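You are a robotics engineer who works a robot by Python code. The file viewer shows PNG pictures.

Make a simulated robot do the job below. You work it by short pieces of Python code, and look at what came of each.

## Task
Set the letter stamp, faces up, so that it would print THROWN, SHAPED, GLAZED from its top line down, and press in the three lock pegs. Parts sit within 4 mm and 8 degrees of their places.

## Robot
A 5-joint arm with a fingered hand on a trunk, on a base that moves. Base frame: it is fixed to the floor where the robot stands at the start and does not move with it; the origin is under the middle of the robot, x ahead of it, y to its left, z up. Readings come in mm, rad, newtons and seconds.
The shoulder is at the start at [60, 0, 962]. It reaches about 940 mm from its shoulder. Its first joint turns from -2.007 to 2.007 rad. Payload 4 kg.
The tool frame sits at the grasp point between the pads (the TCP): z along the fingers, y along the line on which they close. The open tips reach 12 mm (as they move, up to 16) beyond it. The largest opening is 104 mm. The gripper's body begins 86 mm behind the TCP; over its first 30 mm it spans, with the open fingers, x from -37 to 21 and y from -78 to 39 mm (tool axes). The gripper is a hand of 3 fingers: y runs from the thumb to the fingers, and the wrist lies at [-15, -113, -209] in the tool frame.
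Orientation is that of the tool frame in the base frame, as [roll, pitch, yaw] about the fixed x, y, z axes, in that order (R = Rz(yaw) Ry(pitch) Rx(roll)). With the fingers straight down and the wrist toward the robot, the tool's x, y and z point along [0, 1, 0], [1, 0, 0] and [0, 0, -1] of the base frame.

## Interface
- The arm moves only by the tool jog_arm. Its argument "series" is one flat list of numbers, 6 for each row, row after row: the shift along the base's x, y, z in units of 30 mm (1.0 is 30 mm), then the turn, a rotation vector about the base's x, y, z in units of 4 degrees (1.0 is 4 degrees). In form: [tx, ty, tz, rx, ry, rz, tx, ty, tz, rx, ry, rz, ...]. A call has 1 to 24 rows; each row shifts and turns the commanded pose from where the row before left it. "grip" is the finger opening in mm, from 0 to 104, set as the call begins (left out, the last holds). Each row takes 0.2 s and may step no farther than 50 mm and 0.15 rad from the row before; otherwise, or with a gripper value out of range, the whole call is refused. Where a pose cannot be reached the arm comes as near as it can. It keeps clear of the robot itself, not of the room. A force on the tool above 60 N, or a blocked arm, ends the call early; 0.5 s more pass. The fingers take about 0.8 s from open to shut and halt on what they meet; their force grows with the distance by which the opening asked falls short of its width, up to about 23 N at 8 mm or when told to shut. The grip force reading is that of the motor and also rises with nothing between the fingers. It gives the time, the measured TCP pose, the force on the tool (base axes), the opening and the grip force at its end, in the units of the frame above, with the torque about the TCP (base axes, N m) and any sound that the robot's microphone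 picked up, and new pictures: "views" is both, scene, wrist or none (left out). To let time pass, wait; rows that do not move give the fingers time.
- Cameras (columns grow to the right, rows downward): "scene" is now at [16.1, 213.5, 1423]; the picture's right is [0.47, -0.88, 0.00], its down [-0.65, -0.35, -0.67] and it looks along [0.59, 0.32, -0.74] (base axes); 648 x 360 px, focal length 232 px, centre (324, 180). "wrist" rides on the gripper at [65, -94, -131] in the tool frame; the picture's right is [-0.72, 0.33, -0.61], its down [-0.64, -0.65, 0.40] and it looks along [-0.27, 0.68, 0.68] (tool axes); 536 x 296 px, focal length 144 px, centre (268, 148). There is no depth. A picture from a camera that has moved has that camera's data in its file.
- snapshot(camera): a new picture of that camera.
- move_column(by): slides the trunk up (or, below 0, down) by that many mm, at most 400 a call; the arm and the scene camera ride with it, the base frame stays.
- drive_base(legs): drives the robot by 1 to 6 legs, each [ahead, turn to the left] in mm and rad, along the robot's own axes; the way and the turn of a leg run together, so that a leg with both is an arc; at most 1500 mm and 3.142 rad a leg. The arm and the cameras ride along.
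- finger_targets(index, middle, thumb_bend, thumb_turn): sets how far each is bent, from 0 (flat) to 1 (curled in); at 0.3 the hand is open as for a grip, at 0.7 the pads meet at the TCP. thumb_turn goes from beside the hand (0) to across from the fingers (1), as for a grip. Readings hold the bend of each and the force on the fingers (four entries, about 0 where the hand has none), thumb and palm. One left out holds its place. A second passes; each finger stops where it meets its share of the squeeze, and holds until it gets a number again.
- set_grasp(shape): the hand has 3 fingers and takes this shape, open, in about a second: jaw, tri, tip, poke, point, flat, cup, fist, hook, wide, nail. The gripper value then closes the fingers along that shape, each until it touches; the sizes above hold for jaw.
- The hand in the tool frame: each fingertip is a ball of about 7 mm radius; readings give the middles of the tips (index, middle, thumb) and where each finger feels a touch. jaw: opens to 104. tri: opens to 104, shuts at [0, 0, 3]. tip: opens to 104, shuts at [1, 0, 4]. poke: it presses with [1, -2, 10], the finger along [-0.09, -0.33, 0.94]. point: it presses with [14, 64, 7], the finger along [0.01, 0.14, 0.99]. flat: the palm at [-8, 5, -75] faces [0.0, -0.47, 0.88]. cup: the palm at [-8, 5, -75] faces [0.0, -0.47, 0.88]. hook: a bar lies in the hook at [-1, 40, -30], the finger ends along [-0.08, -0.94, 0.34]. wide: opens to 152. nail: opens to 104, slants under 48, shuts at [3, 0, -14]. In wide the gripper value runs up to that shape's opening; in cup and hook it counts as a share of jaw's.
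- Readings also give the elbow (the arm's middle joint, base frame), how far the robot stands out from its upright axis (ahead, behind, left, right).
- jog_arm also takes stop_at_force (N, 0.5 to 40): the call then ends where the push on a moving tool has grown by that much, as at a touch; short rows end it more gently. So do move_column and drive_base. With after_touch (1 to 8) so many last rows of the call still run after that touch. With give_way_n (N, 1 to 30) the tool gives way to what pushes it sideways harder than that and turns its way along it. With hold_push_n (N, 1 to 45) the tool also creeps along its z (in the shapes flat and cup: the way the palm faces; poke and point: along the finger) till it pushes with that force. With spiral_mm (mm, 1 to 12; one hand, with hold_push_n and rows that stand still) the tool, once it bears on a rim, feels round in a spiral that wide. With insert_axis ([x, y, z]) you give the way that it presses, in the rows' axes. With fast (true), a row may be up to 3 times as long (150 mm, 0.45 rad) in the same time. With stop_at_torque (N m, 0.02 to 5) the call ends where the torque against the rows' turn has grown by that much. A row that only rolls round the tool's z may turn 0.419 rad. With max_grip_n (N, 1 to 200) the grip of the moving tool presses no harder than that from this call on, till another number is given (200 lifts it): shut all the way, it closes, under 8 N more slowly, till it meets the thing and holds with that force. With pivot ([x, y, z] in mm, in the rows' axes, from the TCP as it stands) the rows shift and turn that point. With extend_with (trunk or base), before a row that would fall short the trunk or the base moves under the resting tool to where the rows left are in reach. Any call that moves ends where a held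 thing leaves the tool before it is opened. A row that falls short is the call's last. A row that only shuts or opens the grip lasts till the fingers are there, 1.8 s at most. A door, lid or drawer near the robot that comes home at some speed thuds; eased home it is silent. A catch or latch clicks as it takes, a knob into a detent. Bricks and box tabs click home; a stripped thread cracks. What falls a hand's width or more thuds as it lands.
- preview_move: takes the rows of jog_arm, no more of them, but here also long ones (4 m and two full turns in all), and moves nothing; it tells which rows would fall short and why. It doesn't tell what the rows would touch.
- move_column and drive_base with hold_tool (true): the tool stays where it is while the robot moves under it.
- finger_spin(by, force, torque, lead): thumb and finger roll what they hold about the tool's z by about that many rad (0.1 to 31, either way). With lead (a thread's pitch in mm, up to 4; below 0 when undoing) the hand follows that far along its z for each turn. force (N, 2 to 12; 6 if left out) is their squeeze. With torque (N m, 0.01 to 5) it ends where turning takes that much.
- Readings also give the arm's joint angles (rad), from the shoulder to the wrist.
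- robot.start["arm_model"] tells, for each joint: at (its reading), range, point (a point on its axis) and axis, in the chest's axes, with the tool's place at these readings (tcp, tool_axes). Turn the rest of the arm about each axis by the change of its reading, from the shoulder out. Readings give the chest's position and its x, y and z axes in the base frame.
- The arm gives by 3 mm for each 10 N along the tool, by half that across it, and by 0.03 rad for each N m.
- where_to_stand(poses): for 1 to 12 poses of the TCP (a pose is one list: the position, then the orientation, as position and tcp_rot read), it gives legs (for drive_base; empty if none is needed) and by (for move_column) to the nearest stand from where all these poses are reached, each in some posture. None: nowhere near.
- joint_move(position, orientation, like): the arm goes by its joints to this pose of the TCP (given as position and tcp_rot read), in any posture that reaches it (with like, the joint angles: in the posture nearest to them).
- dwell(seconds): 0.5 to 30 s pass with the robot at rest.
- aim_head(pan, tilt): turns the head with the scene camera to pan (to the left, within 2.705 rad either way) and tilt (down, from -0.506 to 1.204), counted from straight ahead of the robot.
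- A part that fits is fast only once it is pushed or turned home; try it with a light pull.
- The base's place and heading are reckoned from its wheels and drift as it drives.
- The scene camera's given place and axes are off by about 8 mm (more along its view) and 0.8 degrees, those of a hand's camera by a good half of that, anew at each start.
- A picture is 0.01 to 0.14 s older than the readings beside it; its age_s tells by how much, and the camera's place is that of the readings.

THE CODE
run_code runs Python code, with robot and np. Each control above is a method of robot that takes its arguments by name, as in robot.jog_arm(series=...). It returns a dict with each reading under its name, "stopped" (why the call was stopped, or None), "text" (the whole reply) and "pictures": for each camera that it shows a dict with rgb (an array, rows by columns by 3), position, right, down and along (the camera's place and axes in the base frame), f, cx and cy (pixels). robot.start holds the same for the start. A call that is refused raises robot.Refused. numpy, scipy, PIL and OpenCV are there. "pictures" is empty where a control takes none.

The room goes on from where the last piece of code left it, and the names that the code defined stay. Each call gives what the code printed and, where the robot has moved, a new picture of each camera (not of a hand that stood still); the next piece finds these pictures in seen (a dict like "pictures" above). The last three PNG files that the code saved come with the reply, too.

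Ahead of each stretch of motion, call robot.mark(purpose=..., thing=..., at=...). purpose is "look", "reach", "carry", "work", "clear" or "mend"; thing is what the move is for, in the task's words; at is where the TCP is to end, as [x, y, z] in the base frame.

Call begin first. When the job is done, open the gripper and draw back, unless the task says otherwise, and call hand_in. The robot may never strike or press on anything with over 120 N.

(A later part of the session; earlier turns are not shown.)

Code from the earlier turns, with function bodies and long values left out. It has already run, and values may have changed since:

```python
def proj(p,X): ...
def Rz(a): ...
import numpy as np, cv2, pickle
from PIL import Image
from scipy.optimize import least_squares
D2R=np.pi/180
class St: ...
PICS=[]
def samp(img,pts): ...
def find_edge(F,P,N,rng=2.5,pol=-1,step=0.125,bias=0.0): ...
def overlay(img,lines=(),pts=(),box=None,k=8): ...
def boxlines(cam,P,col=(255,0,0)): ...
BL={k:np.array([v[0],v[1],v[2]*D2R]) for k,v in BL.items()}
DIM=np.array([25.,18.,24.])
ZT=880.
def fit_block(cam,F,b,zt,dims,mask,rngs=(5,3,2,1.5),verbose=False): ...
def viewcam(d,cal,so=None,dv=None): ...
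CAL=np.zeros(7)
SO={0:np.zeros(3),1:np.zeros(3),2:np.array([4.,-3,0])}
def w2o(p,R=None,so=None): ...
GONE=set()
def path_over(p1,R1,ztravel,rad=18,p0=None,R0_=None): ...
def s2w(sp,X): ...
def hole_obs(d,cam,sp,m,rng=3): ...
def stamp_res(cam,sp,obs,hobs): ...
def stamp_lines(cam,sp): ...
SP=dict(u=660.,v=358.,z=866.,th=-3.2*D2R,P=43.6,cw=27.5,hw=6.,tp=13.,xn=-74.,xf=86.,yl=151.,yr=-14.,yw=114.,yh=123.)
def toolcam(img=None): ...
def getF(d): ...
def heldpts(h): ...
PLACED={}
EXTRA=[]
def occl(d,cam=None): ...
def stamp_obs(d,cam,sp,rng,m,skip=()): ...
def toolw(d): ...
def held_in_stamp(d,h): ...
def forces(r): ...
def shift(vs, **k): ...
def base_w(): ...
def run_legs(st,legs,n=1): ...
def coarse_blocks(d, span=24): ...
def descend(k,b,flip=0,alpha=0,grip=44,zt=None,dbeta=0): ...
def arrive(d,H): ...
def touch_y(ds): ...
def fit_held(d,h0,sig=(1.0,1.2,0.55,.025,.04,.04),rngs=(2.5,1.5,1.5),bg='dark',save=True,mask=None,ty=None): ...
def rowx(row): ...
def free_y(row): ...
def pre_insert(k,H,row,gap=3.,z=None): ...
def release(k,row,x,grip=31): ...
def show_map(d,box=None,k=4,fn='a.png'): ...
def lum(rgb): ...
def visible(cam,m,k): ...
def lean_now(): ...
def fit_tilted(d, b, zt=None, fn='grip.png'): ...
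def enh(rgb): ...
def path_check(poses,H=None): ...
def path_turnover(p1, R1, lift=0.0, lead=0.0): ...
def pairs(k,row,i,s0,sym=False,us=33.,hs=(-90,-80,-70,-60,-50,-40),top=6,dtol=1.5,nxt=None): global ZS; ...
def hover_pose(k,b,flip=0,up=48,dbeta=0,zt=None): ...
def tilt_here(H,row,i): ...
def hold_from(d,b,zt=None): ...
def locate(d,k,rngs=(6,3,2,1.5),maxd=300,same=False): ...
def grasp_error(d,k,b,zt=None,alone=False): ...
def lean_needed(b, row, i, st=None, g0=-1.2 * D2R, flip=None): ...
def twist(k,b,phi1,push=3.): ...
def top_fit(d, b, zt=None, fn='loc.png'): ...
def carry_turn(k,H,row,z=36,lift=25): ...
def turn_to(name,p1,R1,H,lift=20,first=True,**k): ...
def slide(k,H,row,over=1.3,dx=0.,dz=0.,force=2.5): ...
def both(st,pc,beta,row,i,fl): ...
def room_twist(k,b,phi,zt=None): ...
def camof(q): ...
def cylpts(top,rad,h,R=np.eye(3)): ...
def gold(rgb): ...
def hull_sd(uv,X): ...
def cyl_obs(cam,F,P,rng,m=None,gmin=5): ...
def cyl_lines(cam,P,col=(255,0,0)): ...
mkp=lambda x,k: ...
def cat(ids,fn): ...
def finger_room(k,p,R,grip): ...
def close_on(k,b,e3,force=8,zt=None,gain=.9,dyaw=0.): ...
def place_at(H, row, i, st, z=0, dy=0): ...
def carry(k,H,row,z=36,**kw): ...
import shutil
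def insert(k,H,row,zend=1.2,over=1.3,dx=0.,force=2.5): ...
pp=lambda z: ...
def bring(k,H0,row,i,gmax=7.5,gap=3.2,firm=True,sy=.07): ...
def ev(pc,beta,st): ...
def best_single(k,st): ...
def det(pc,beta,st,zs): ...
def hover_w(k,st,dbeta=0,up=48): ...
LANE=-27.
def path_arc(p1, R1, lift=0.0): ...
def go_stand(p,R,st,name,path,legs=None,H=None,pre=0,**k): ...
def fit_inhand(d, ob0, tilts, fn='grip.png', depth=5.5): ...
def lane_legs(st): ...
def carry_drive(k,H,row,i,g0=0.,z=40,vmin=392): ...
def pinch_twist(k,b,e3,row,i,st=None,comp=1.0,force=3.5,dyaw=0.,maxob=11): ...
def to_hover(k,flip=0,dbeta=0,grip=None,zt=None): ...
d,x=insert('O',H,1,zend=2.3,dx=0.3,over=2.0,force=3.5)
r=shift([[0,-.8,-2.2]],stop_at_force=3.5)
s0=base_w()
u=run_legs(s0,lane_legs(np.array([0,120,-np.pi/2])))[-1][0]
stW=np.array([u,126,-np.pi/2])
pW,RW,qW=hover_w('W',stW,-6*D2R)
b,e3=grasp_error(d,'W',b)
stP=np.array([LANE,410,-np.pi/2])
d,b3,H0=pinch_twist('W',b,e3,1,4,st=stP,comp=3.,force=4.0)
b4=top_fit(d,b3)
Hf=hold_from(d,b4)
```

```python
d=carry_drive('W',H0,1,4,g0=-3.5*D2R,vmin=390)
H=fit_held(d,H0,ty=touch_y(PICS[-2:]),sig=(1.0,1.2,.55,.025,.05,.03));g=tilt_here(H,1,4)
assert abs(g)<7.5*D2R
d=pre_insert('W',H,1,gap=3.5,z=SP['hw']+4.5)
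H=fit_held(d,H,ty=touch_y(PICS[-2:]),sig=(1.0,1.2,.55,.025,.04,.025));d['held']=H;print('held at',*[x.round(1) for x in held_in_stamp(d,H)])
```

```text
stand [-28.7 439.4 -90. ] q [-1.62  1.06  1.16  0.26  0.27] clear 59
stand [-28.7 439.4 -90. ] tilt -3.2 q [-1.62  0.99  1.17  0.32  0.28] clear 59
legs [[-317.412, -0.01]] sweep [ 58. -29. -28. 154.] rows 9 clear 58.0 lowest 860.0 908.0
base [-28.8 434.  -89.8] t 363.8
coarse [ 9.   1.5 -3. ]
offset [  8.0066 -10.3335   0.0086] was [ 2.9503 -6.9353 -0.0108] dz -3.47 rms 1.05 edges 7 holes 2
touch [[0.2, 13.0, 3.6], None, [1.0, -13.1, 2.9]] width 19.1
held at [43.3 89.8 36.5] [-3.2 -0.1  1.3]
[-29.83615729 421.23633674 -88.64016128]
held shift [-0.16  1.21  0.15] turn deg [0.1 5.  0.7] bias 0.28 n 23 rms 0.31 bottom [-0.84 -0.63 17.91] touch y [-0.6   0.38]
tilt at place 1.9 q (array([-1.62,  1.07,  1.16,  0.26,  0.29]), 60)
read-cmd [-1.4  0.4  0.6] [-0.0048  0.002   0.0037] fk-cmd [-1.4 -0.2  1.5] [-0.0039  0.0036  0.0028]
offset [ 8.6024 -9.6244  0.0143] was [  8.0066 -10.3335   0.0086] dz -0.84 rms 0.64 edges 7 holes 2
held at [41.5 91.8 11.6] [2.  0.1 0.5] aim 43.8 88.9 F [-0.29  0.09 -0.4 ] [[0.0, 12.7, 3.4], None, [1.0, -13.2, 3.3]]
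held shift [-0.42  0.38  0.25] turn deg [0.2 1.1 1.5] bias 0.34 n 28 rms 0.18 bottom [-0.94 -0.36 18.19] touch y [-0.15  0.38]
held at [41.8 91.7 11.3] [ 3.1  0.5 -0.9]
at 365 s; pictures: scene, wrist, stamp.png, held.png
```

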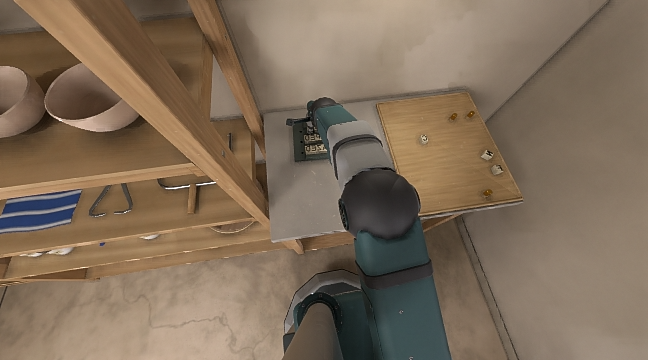

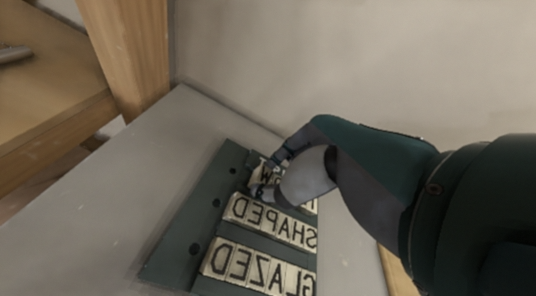

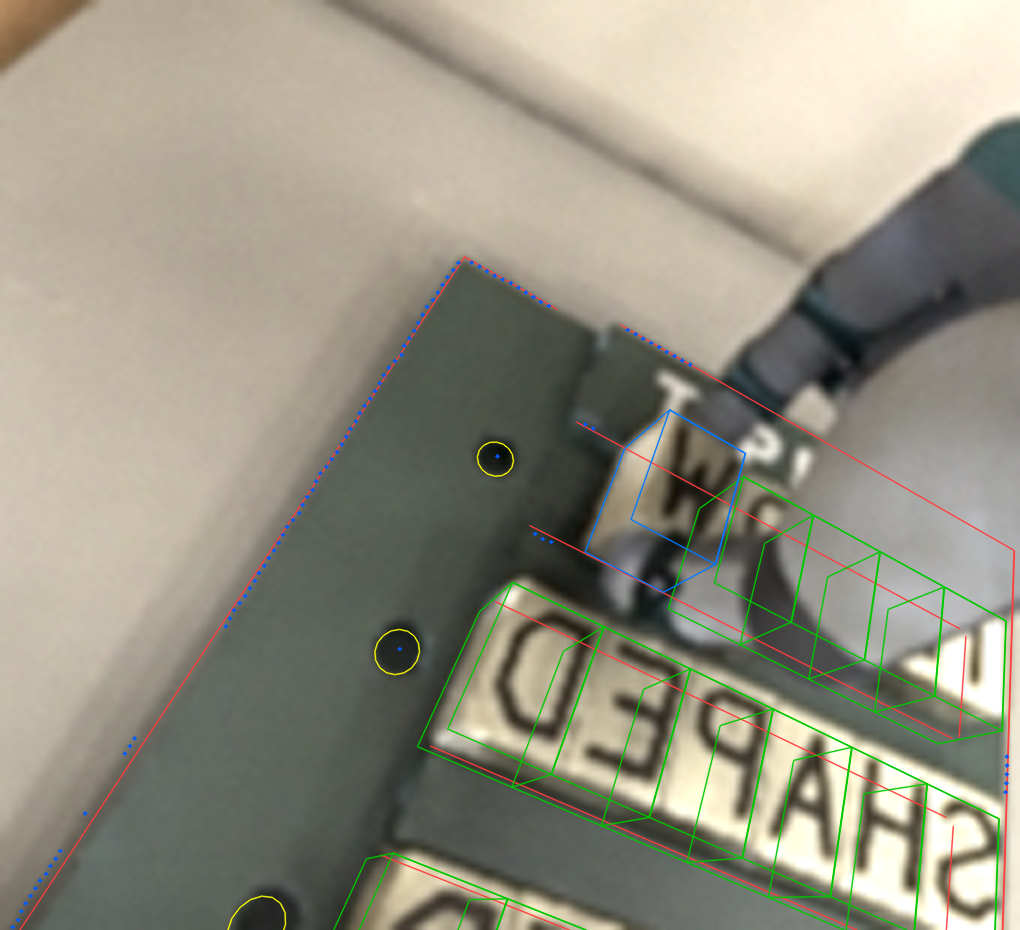

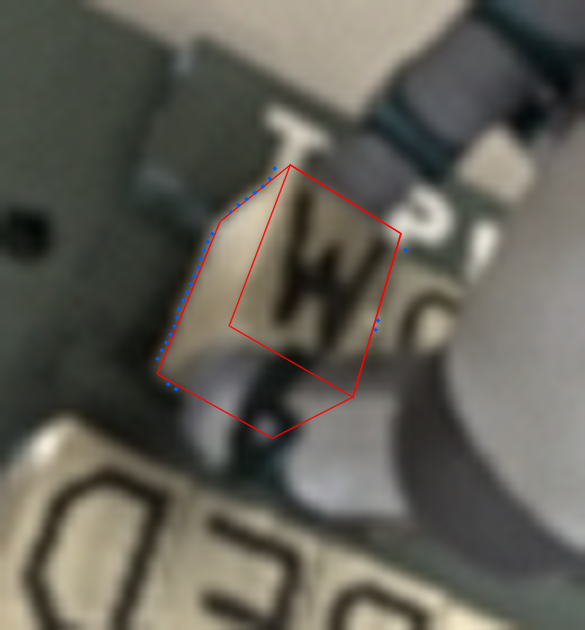

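```python
def row_edges():
    E=[]
    for row in(1,2,3):
        L=free_y(row);x=rowx(row)+.3;h=DIM[0]/2;z=DIM[2]
        if L<30: continue
        if row>1: E.append(([x+h,3,z],[x+h,L-3,z],[1,0,0],row))
        E.append(([x-h,3,z],[x-h,L-3,z],[-1,0,0],row))
        E.append(([x-h+2,0,z],[x+h-2,0,z],[0,-1,0],row))
    return E
def loc_stamp(d,rngs=(2.5,1.5,1.5),newstand=False,save=True,box=(150,95,320,250)):
    d['placed']=list(PLACED);d['extra']=list(EXTRA)
    so=SO[d['stand']].copy();dv=np.zeros(6);so0=so.copy();hb=0.3;RE=row_edges();Lm=lum(d['pics']['wrist']['rgb'])
    for rng in rngs:
        cam=viewcam(d,CAL,so,dv);m=occl(d,cam);cl=Rz(-SP['th'])@(cam['position']-[SP['u'],SP['v'],SP['z']])
        ob=stamp_obs(d,cam,SP,rng,m,skip=('left',) if cl[1]>SP['yl']-25 else ());ho=hole_obs(d,cam,SP,m) if rng<2.6 else []
        d['placed']=[];m2=occl(d,cam);d['placed']=list(PLACED);ro=[]
        for A,B,n,row in RE:
            A,B=s2w(SP,A),s2w(SP,B);n=Rz(SP['th'])@n
            if min((A-cam['position'])@cam['along'],(B-cam['position'])@cam['along'])<20: continue
            if n@(cam['position']-A)>0 and n@(cam['position']-A)<25: continue
            a,b=proj(cam,A),proj(cam,B);L=np.linalg.norm(b-a);t=(b-a)/L;N=np.array([t[1],-t[0]]);sg=np.sign(N@(proj(cam,(A+B)/2+n)-proj(cam,(A+B)/2)));N=N*sg
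            Q=a+np.linspace(1,L-1,max(2,int(L/1.5)))[:,None]*t;Q=Q[(Q[:,0]>5)&(Q[:,0]<531)&(Q[:,1]>5)&(Q[:,1]<291)]
            if len(Q): Q=Q[~m2[Q[:,1].astype(int),Q[:,0].astype(int)]]
            if len(Q)<4: continue
            X,g,ok=find_edge(Lm,Q,np.tile(N,(len(Q),1)),min(rng,2.5),pol=-1);ok&=(g>14)&(samp(Lm,X+2.2*N)<95)
            if ok.sum()>=4: ro.append((A,B,X[ok],sg))
        def f(x):
            c=viewcam(d,CAL,x[:3],np.r_[0,0,x[3:6],0]);res=[stamp_res(c,SP,ob,ho)]
            for A,B,X,sg in ro:
                a,b=proj(c,A),proj(c,B);t=(b-a)/np.linalg.norm(b-a);e=sg*((X[:,0]-a[0])*t[1]-(X[:,1]-a[1])*t[0])-x[6]
                res.append(np.sign(e)*np.sqrt(2*0.09*(np.sqrt(1+e*e/0.09)-1))/0.35/np.sqrt(max(1,len(X)/6)))
            return np.concatenate(res+[(x[:3]-so0)*[.05,.05,30],x[3:6]/[.6,.0012,.0012],[(x[6]-.2)/.2]])
        o=least_squares(f,np.r_[so,dv[2:5],hb],x_scale=[1,1,.005,1,.002,.002,.2]);so=o.x[:3];dv=np.r_[0,0,o.x[3:6],0];hb=o.x[6]
    print('offset',so.round(4),'was',SO[d['stand']].round(4),'dz',dv[2].round(2),'rms',np.sqrt(np.mean(o.fun**2)).round(2),'edges',len(ob),'holes',len(ho),'rows',len(ro),'hb',round(hb,2))
    SO[d['stand']]=so;d['dv']=dv;d['so']=so.copy();d['sobs']=(ob,ho)
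    cam=viewcam(d,CAL,so,dv);St.off=St.p-w2o(toolw(d)[0]) if d is PICS[-1] else St.off
    if save:
        L=stamp_lines(cam,SP)
        for A,B,n,row in RE: L.append((proj(cam,s2w(SP,A)),proj(cam,s2w(SP,B)),(0,200,0)))
        if d.get('held') is not None: L+=boxlines(toolcam(),heldpts(d['held']),(0,120,255))
        if d.get('heldpts') is not None: L+=cyl_lines(toolcam(),d['heldpts'][:96],(0,120,255))
        Image.fromarray(overlay(np.clip(d['pics']['wrist']['rgb']*1.4,0,255).astype(np.uint8),L,[x for _,X,_,_ in ob for x in X]+[c for _,c in ho]+[x for r_ in ro for x in r_[2]],box,6)).save('stamp.png')
    return cam
d=PICS[-1];loc_stamp(d,rngs=(3,2.5,2,1.5,1.5),box=(160,125,330,296));print('held at',*[x.round(1) for x in held_in_stamp(d,H)],base_w()/[1,1,D2R])
```

```text
offset [ 2.4435 -7.7422 -0.006 ] was [ 8.6024 -9.6244  0.0143] dz -0.28 rms 0.42 edges 6 holes 2 rows 4 hb 0.13
held at [40.8 91.5 11.8] [ 3.1  0.5 -2.1] [-31.78755996 433.52152468 -89.44901656]
at 365 s; pictures: stamp.png
```

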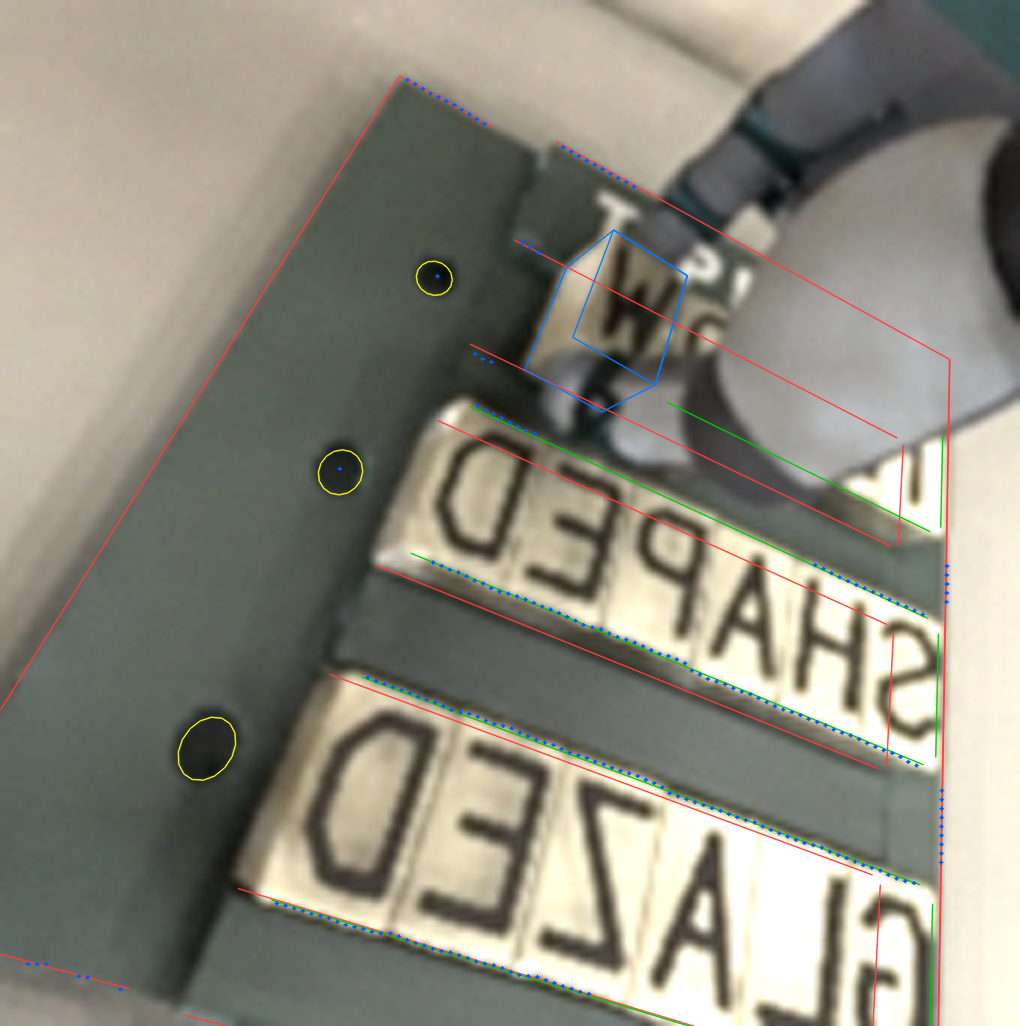

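```python
d,x=insert('W',H,1,zend=2.0,dx=0.3,over=2.2,force=3.5)
```

```text
offset [ 2.569  -6.8639 -0.007 ] was [ 2.4435 -7.7422 -0.006 ] dz -0.12 rms 0.42 edges 6 holes 2 rows 5 hb 0.13
rows 8 held at [44.9 84.7  1. ] [ 1.4 -0.2 -0.2] aim 44.1 85.9 F [-0.43  2.15  0.4 ] [7.9, 0.0, 0.0, 0.0, 7.8, 0.0] [[0.3, 13.1, 3.8], None, [0.5, -13.2, 2.7]]
at 367 s; pictures: scene, wrist, stamp.png
```

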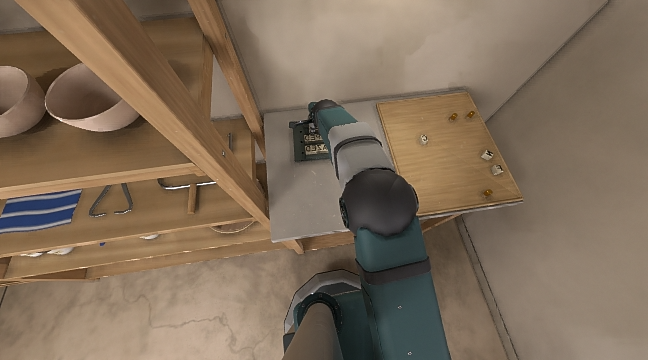

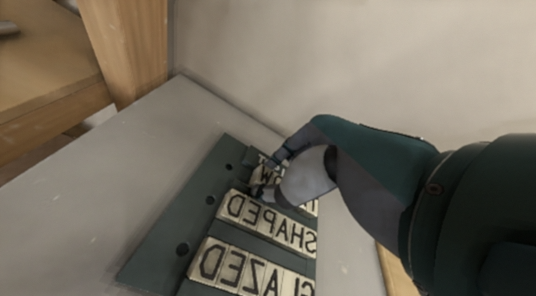

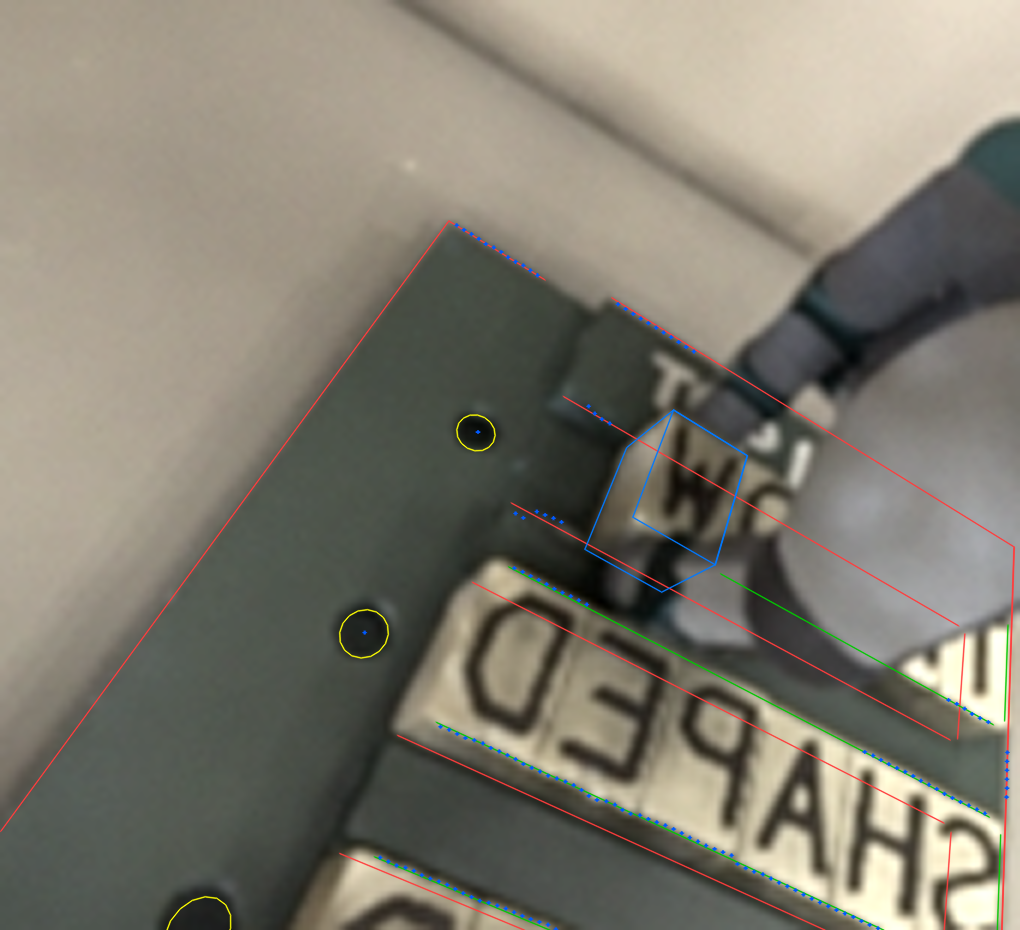

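```python
d=release('W',1,x,grip=29.5)
s0=base_w();u=run_legs(s0,lane_legs(np.array([0,-120,-np.pi/2])))[-1][0]
stN=np.array([u,-120,-np.pi/2]);pN,RN,qN=hover_w('N',stN,-7*D2R);print(stN,s0,BL['N'][2]/D2R)
for dd in PICS[-30:]:
    if 'N' in dd.get('use',[]):
        cam=viewcam(dd,CAL,dd['so'],dd['dv']);F,m=getF(dd);bn,ob,e=fit_block(cam,F,BL['N'],ZT,DIM,m,rngs=(3,2,1.5))
        if bn is not None: print(dd['name'],bn[:2].round(1),round(bn[2]/D2R,1),len(ob),round(e,2))
```

```text
{'stopped': None, 'time_s': 369.0, 'width': 28.4, 'wrist_force': [-0.1, 0.4, -0.1]}
offset [ 2.232  -7.033  -0.0058] was [ 2.569  -6.8639 -0.007 ] dz 0.15 rms 0.45 edges 7 holes 2 rows 4 hb 0.12
W at [44.6 84.5] -0.1 n 42 was [43.8 85.4]
lean -31.4 room [(8.2, 'F'), (106.9, 'p3'), (134.4, 'p2')]
q [-1.66  0.53  2.16 -0.37 -0.79]
[ -29.01041093 -120.           -1.57079633] [-31.74440475 434.05113688  -1.56092714] 46.843755122122886
O_hover [ 508.  -146.8] 45.6 57 0.56
O_down [ 508.9 -147.5] 46.5 63 0.59
at 369 s; pictures: scene, wrist, placed.png
```

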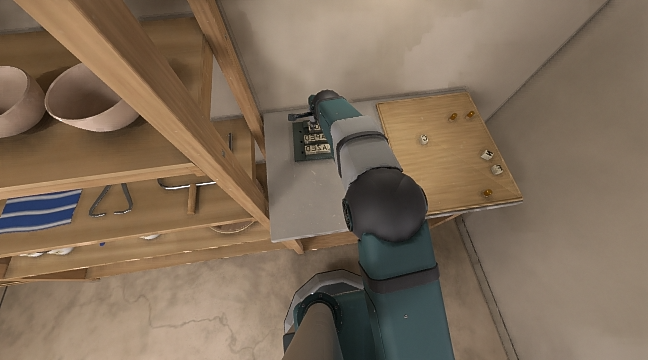

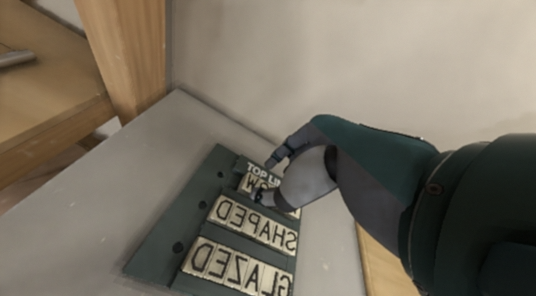

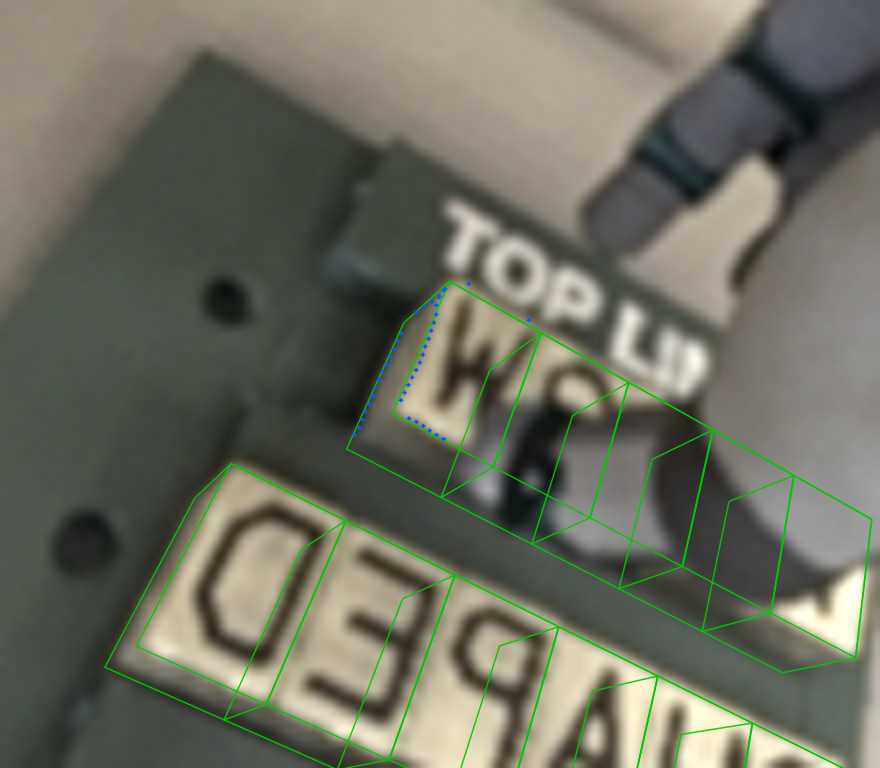

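```python
robot.mark(purpose='reach',thing='letter N',at=w2o(np.r_[BL['N'][:2],ZT-1]).round().tolist())
d=go_stand(pN,RN,stN,'N_hover',lambda p,R:path_arc(p,R,6),legs=lane_legs(stN),grip=38)
coarse_blocks(d);b=locate(d,'N');show_map(d,fn='map.png');print(base_w()/[1,1,D2R])
```

```text
legs [[554.051, -0.01]] sweep [ 186.  -31.  -29. -120.] rows 11 clear 66.0 lowest 909.0 919.0
base [ -28.7 -122.7  -89.8] t 374.9
coarse [18.2 -8.   8. ]
stand offset [ 6.0774 -9.4559 -0.0044] dz 0.31 bias -0.01 rms 0.24 ['N', 'F']
N fit [ 509.1 -147.6] 46.1 n 49 rms 0.35 map [ 509.2 -147.6] 46.8
[ -24.45539908 -125.94887636  -89.68403564]
at 375 s; pictures: scene, wrist, loc.png, map.png
```

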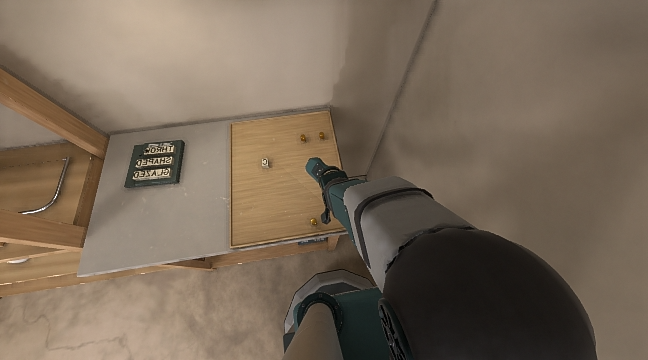

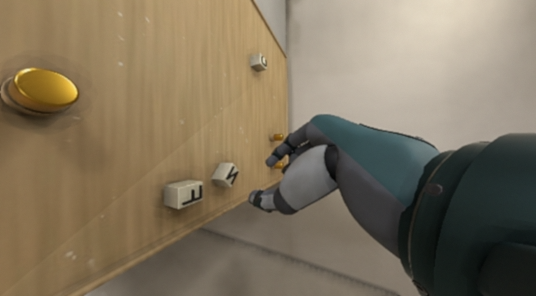

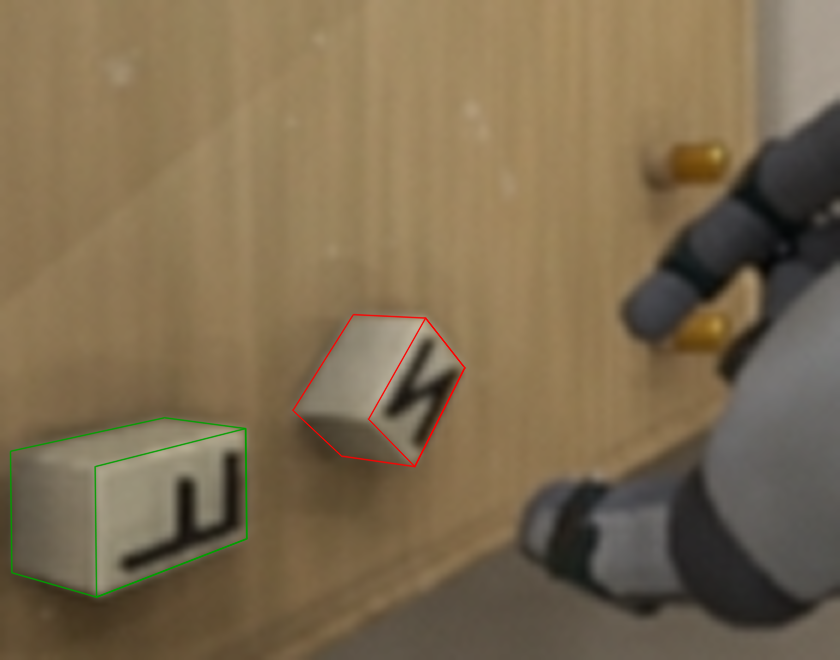

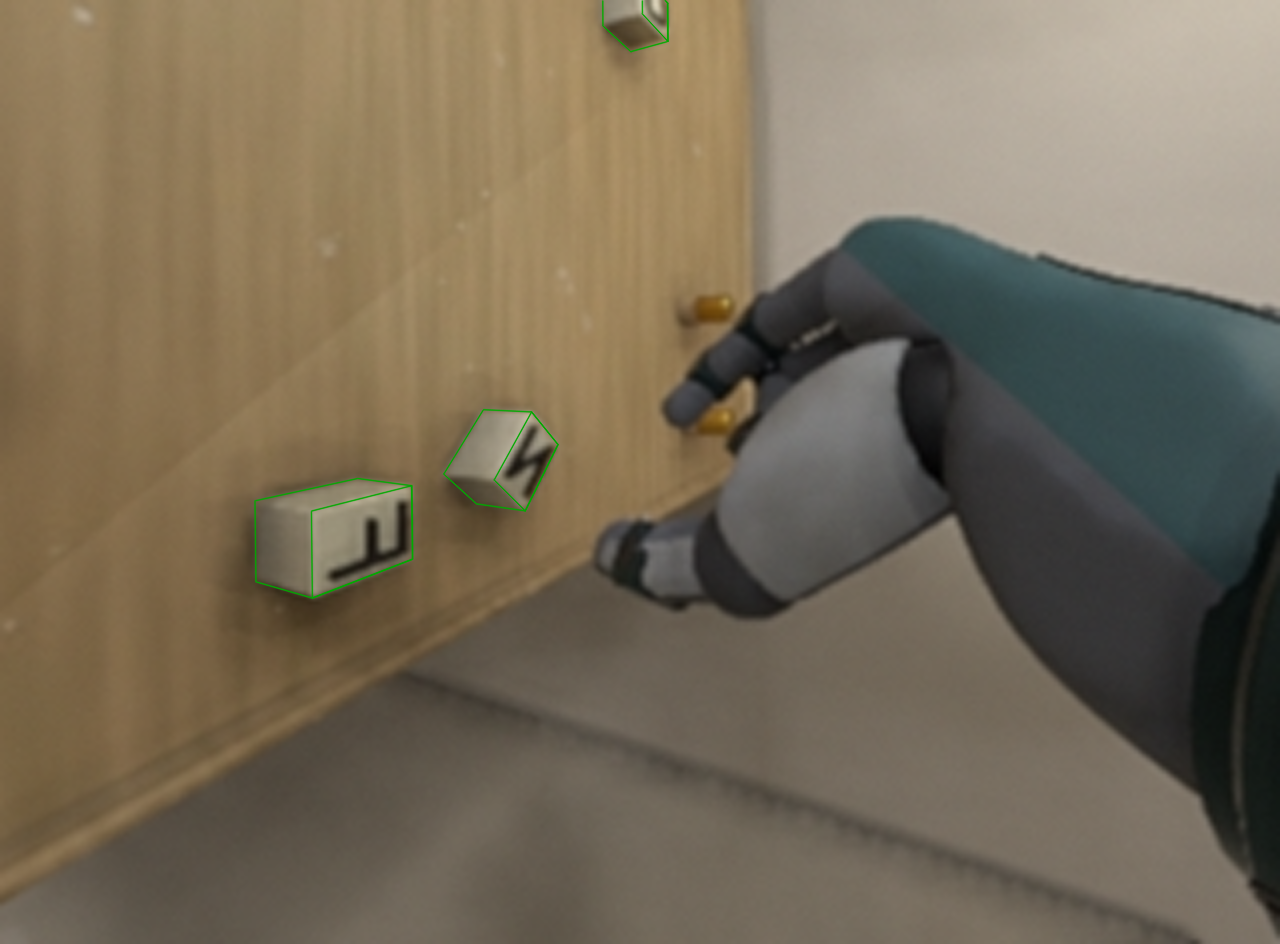

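```python
BL['N']=b.copy();DEPTH=4.3
d=descend('N',b,grip=38,dbeta=-7*D2R,zt=ZT+.8)
b,e3=grasp_error(d,'N',b);print(d['r']['finger forces'],np.array(lean_now())/D2R)
```

```text
read-cmd [ 1.8 -1.8 -2. ] [-0.004  -0.0044  0.0024] fk-cmd [ 2.2 -1.  -1.7] [-0.0031 -0.0044  0.0017]
stand offset [ 5.8916 -9.153  -0.0059] dz 0.83 bias -0.14 rms 0.36 ['N', 'F']
N fit [ 508.6 -147.8] 46.0 n 37 rms 0.64 map [ 509.1 -147.6] 46.1
pinch error (along, across, up) [ 0.05  1.88 -0.19] yaw 6.9 n 37 rms 0.64
[0.1, 0.0, 0.0, 0.0, 0.0, 0.0] [-30.07787413   0.04306013  61.06610841]
at 376 s; pictures: scene, wrist, loc.png
```

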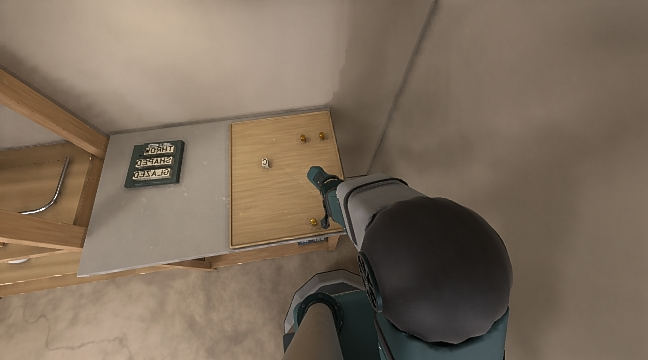

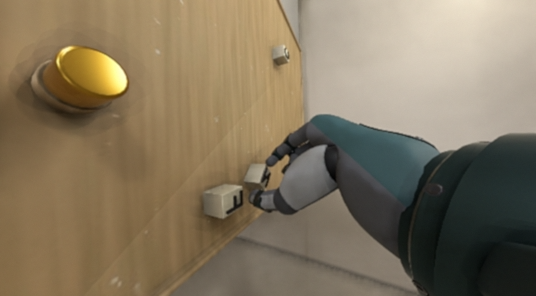

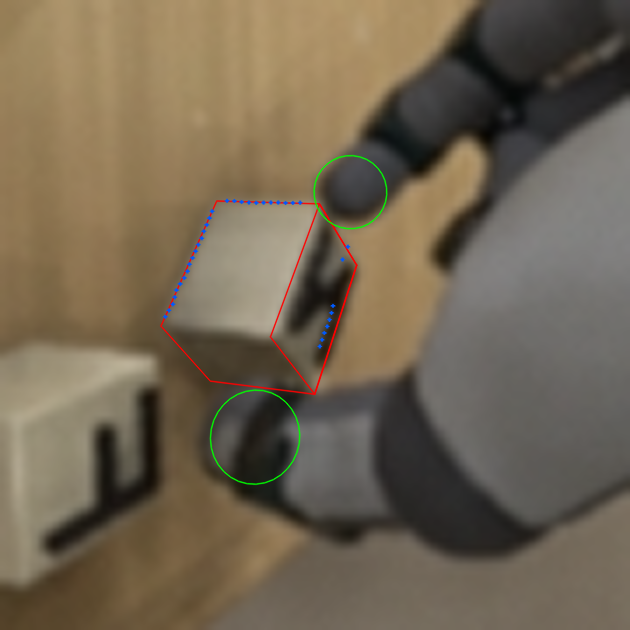

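```python
stP=np.array([24,365,-81*D2R])
d,b3,H0=pinch_twist('N',b,e3,1,5,st=stP,comp=5.,force=4.0)
shutil.copy('grip.png','grip0.png')
b4=top_fit(d,b3);Hf=hold_from(d,b4);place_at(H0,1,5,stP);place_at(Hf,1,5,stP);shutil.copy('grip0.png','grip1.png')
```

```text
t 376.7 width 21.0 forces [2.7, 0.0, 0.0, 0.0, 2.8, 0.0] touch [[0.0, 13.1, 4.9], None, [0.8, -13.9, 2.8]] F [-0.1, -0.1, -0.3]
need 17.2 oblique -6.7
room at lean 22 [(12.3, 'F'), (101.6, 'p3'), (134.3, 'p2')]
lean -30.0 -> 22.2 turn -65.4 rows 18
['time_s: 380.4', 'position: [520.5, 56.2, 878.3]', 'wrist_force: [-0.8, 1.1, 1.3]', 'moment: [0.0, -0.03, -0.01]', 'width: 22.9', 'finger_force: 4.4', 'finger forces: [4.3, 0.0, 0.0, 0.0, 4.6, 0.0]', 'fingertips: [[0.2, 16.9, 3.6], [-8.0, -3.1, -55.3], [1.0, -20.4, 3.1]]', 'touch: [[-0.9, 12.3, 4.3], -, [1.4, -14.6, 2.3]]'] sank 2.8
rel lean 21.7 oblique -7.0 across -1.4 depth 5.8 n 18 rms 0.08
rel lean 21.6 oblique -7.0 across -1.4 depth 5.8 n 18 rms 0.08
block [ 507.8 -146.3] -18.7 expected [ 508.6 -147.8] -19.4 n 17 rms 0.11
top in tool [ 1.06 -1.15 -2.42] y before grip -1.71 axis [0.125 0.991 0.053]
stand [ 24. 365. -81.] tilt -5.1 q [-1.6   0.92  1.49  0.02  0.46] clear 61
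stand [ 24. 365. -81.] tilt -5.3 q [-1.59  0.92  1.5   0.01  0.47] clear 61
at 380 s; pictures: scene, wrist, loc.png, grip.png, grip1.png
```

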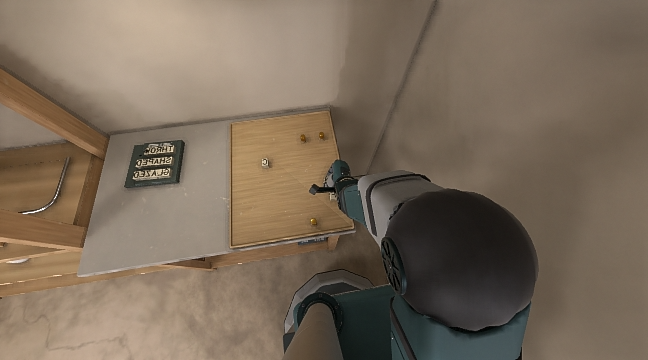

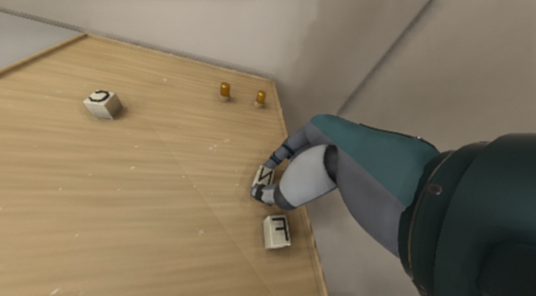

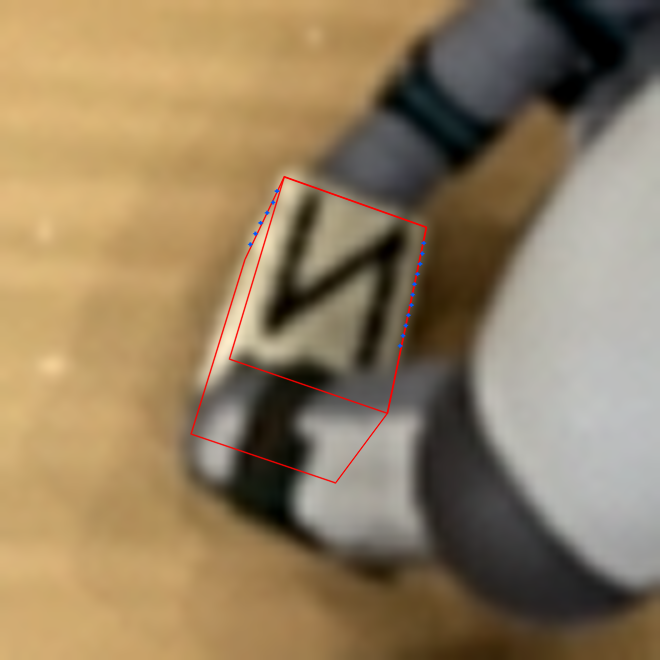

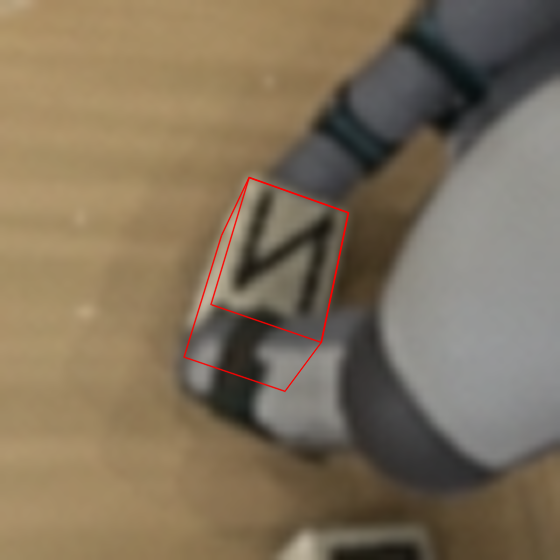

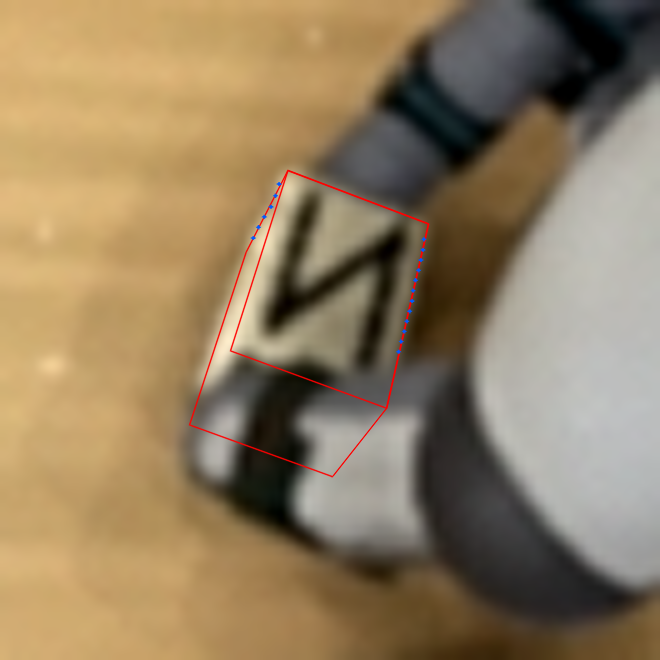

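```python
GONE.add('N');St.off=np.zeros(3);stP=np.array([22,355,-80*D2R])
p,R,g=place_at(H0,1,5,stP,z=42,dy=5)
robot.mark(purpose='carry',thing='letter N',at=w2o(p-[0,0,42]).round().tolist())
d=go_stand(p,R,stP,'N_above',lambda p,R:path_over(p,R,p[2]+3,rad=14),H=H0,pre=1,grip=0,max_grip_n=8)
arrive(d,H0);print(base_w()/[1,1,D2R])
H=fit_held(d,H0,ty=touch_y(PICS[-2:]),sig=(1.0,1.2,.55,.025,.05,.03));g=tilt_here(H,1,5)
```

```text
stand [ 22. 355. -80.] tilt -4.1 q [-1.6   0.85  1.49  0.09  0.48] clear 61
legs [[-60.0, -0.129], [-363.15, 0.0], [-60.0, 0.299]] sweep [  52.  -25.   25. -119.] rows 9 clear 103.0 lowest 860.0 909.0
base [ 21.2 353.3 -79.6] t 387.3
coarse [ 9.5  3.  -3. ]
offset [ 3.8921 -6.5495 -0.0051] was [ 2.8916 -6.153  -0.0059] dz -0.79 rms 0.44 edges 3 holes 2 rows 5 hb 0.14
touch [[-0.1, 13.2, 3.4], None, [1.7, -12.6, 2.9]] width 22.0
held at [ 39.2 110.2  38.7] [-4.4  0.1  0.4]
[ 19.08687664 355.46472646 -79.56341467]
held shift [0.14 0.41 0.07] turn deg [-0.2  5.3  1.2] bias 0.35 n 22 rms 0.12 bottom [-5.05 -0.59 17.86] touch y [-0.42  0.38]
tilt at place -0.4 q (array([-1.58,  0.93,  1.46,  0.05,  0.44]), 61)
at 387 s; pictures: scene, wrist, stamp.png, held.png
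```

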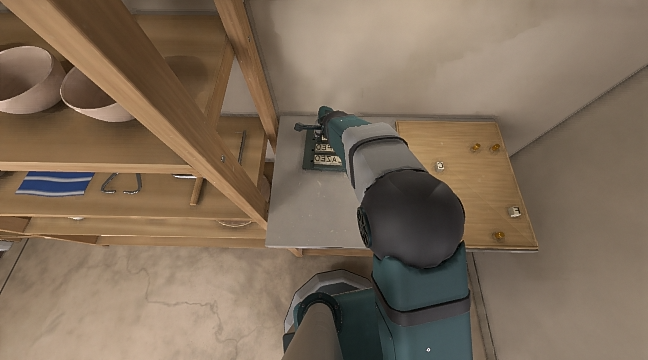

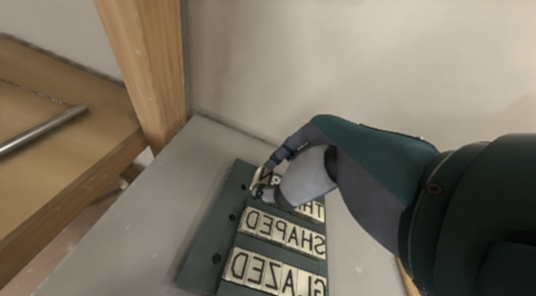

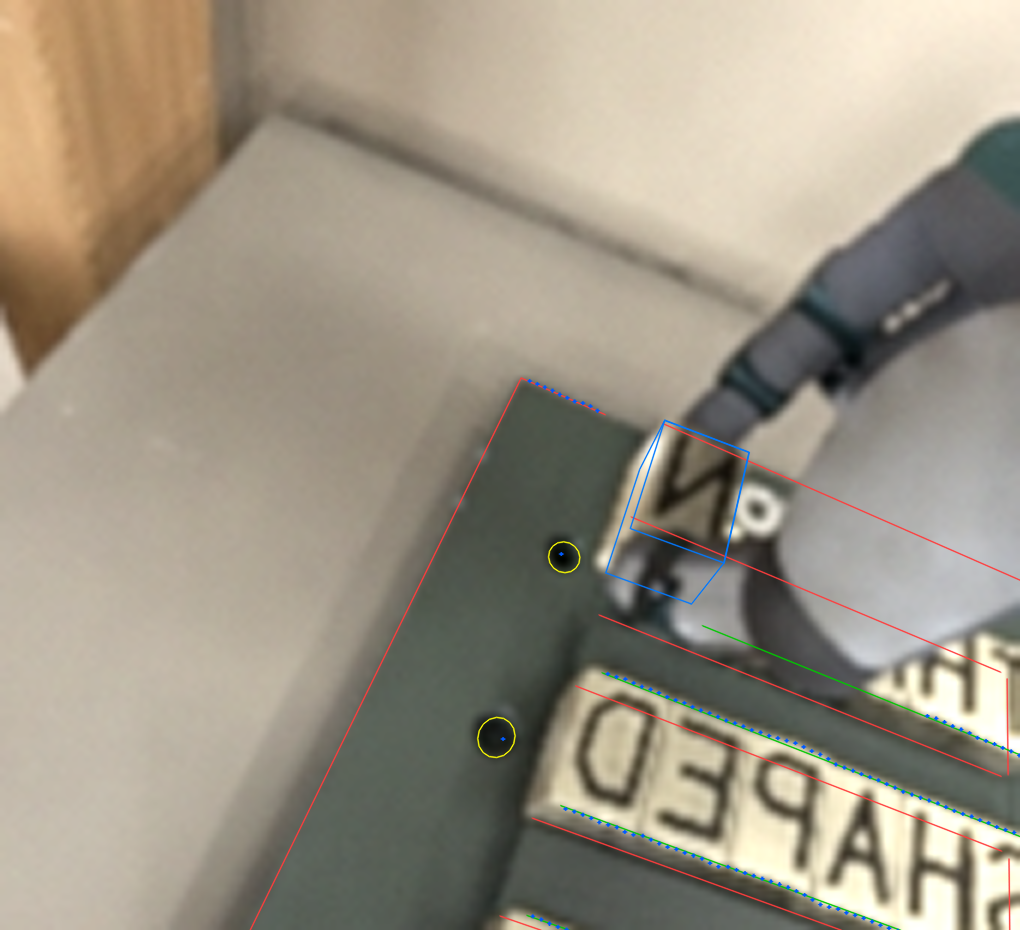

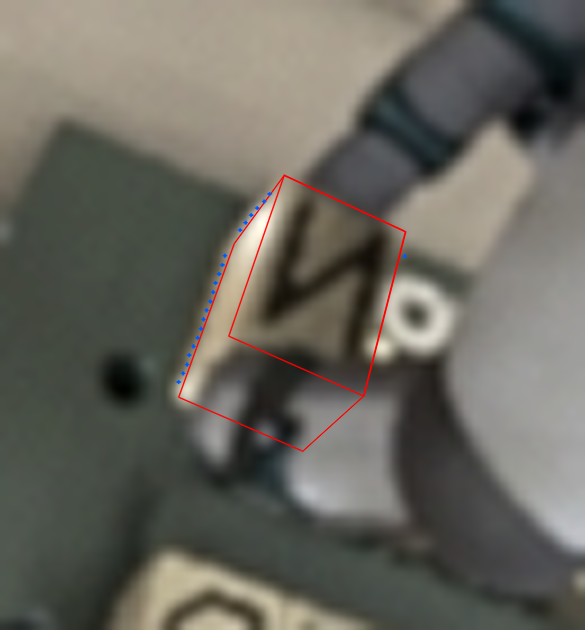

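```python
d=pre_insert('N',H,1,gap=3.5,z=SP['hw']+4.5)
H=fit_held(d,H,ty=touch_y(PICS[-2:]),sig=(1.0,1.2,.55,.025,.03,.025));d['held']=H;print('held at',*[x.round(1) for x in held_in_stamp(d,H)])
```

```text
read-cmd [ 0.6  0.8 -1.6] [ 0.0011  0.0048 -0.0043] fk-cmd [ 0.3 -0.3  0.3] [ 0.0011  0.0032 -0.0043]
offset [ 3.9753 -6.7576 -0.0053] was [ 3.8921 -6.5495 -0.0051] dz 0.06 rms 0.34 edges 2 holes 2 rows 5 hb 0.14
held at [ 44.3 107.9  11.2] [-0.1  0.2 -0.3] aim 43.8 107.9 F [-0.63  0.   -0.8 ] [[-0.5, 13.4, 3.5], None, [0.6, -13.1, 2.8]]
held shift [-0.61  0.7  -0.32] turn deg [0.3 2.2 0.1] bias 0.53 n 28 rms 0.28 bottom [-5.04  0.03 17.71] touch y [0.23 0.38]
held at [ 44.9 107.8  11.4] [ 2.2  0.3 -0.3]
at 389 s; pictures: scene, wrist, stamp.png, held.png
```

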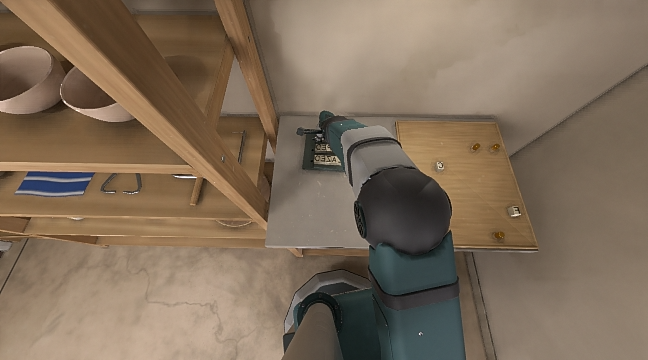

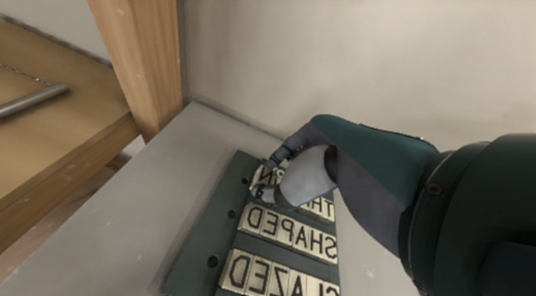

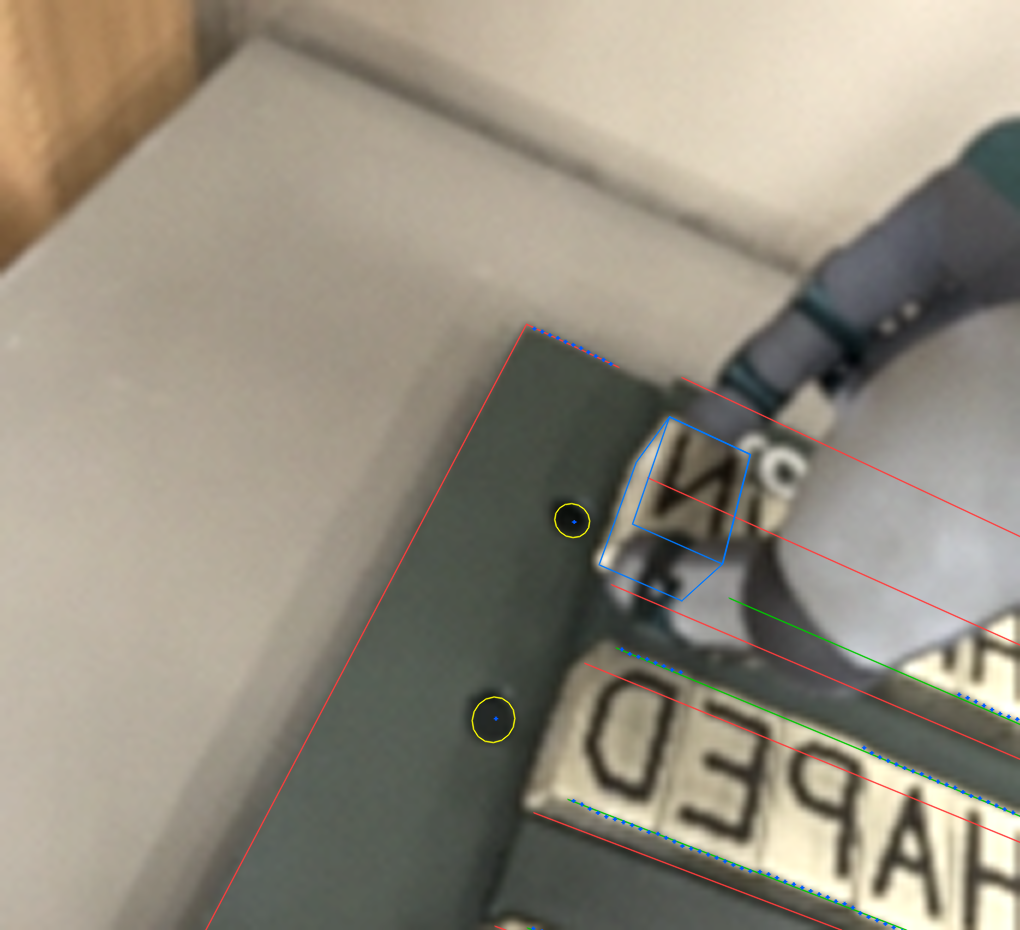

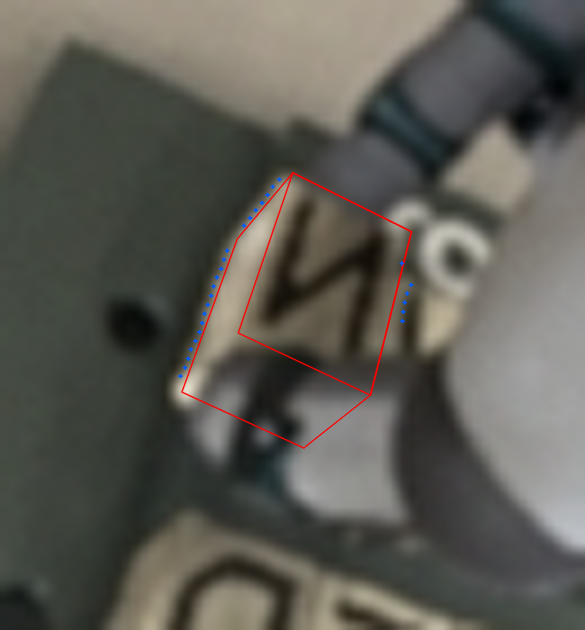

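```python
d,x=insert('N',H,1,zend=2.0,dx=0.8,over=2.6,force=4.)
```

```text
!! stopped in row 5: the force on the tool changed by as much as was asked; the commanded pose now lies on the row's line, as far along as the tool got ["stopped in row 5: the force on the tool changed by as much as was asked; the commanded pose now lies on the row's line, as far along as the tool got"]
offset [ 3.8142 -6.2326 -0.0074] was [ 3.9753 -6.7576 -0.0053] dz 0.07 rms 0.42 edges 2 holes 2 rows 5 hb 0.12
rows 7 held at [ 44.6 108.6   5.9] [ 1.8 -0.3  0.2] aim 44.6 105.1 F [-0.57 -0.12 -0.3 ] [7.8, 0.0, 0.0, 0.0, 7.9, 0.0] [[0.3, 13.2, 3.5], None, [-0.3, -12.4, 3.3]]
at 390 s; pictures: scene, wrist, stamp.png
```

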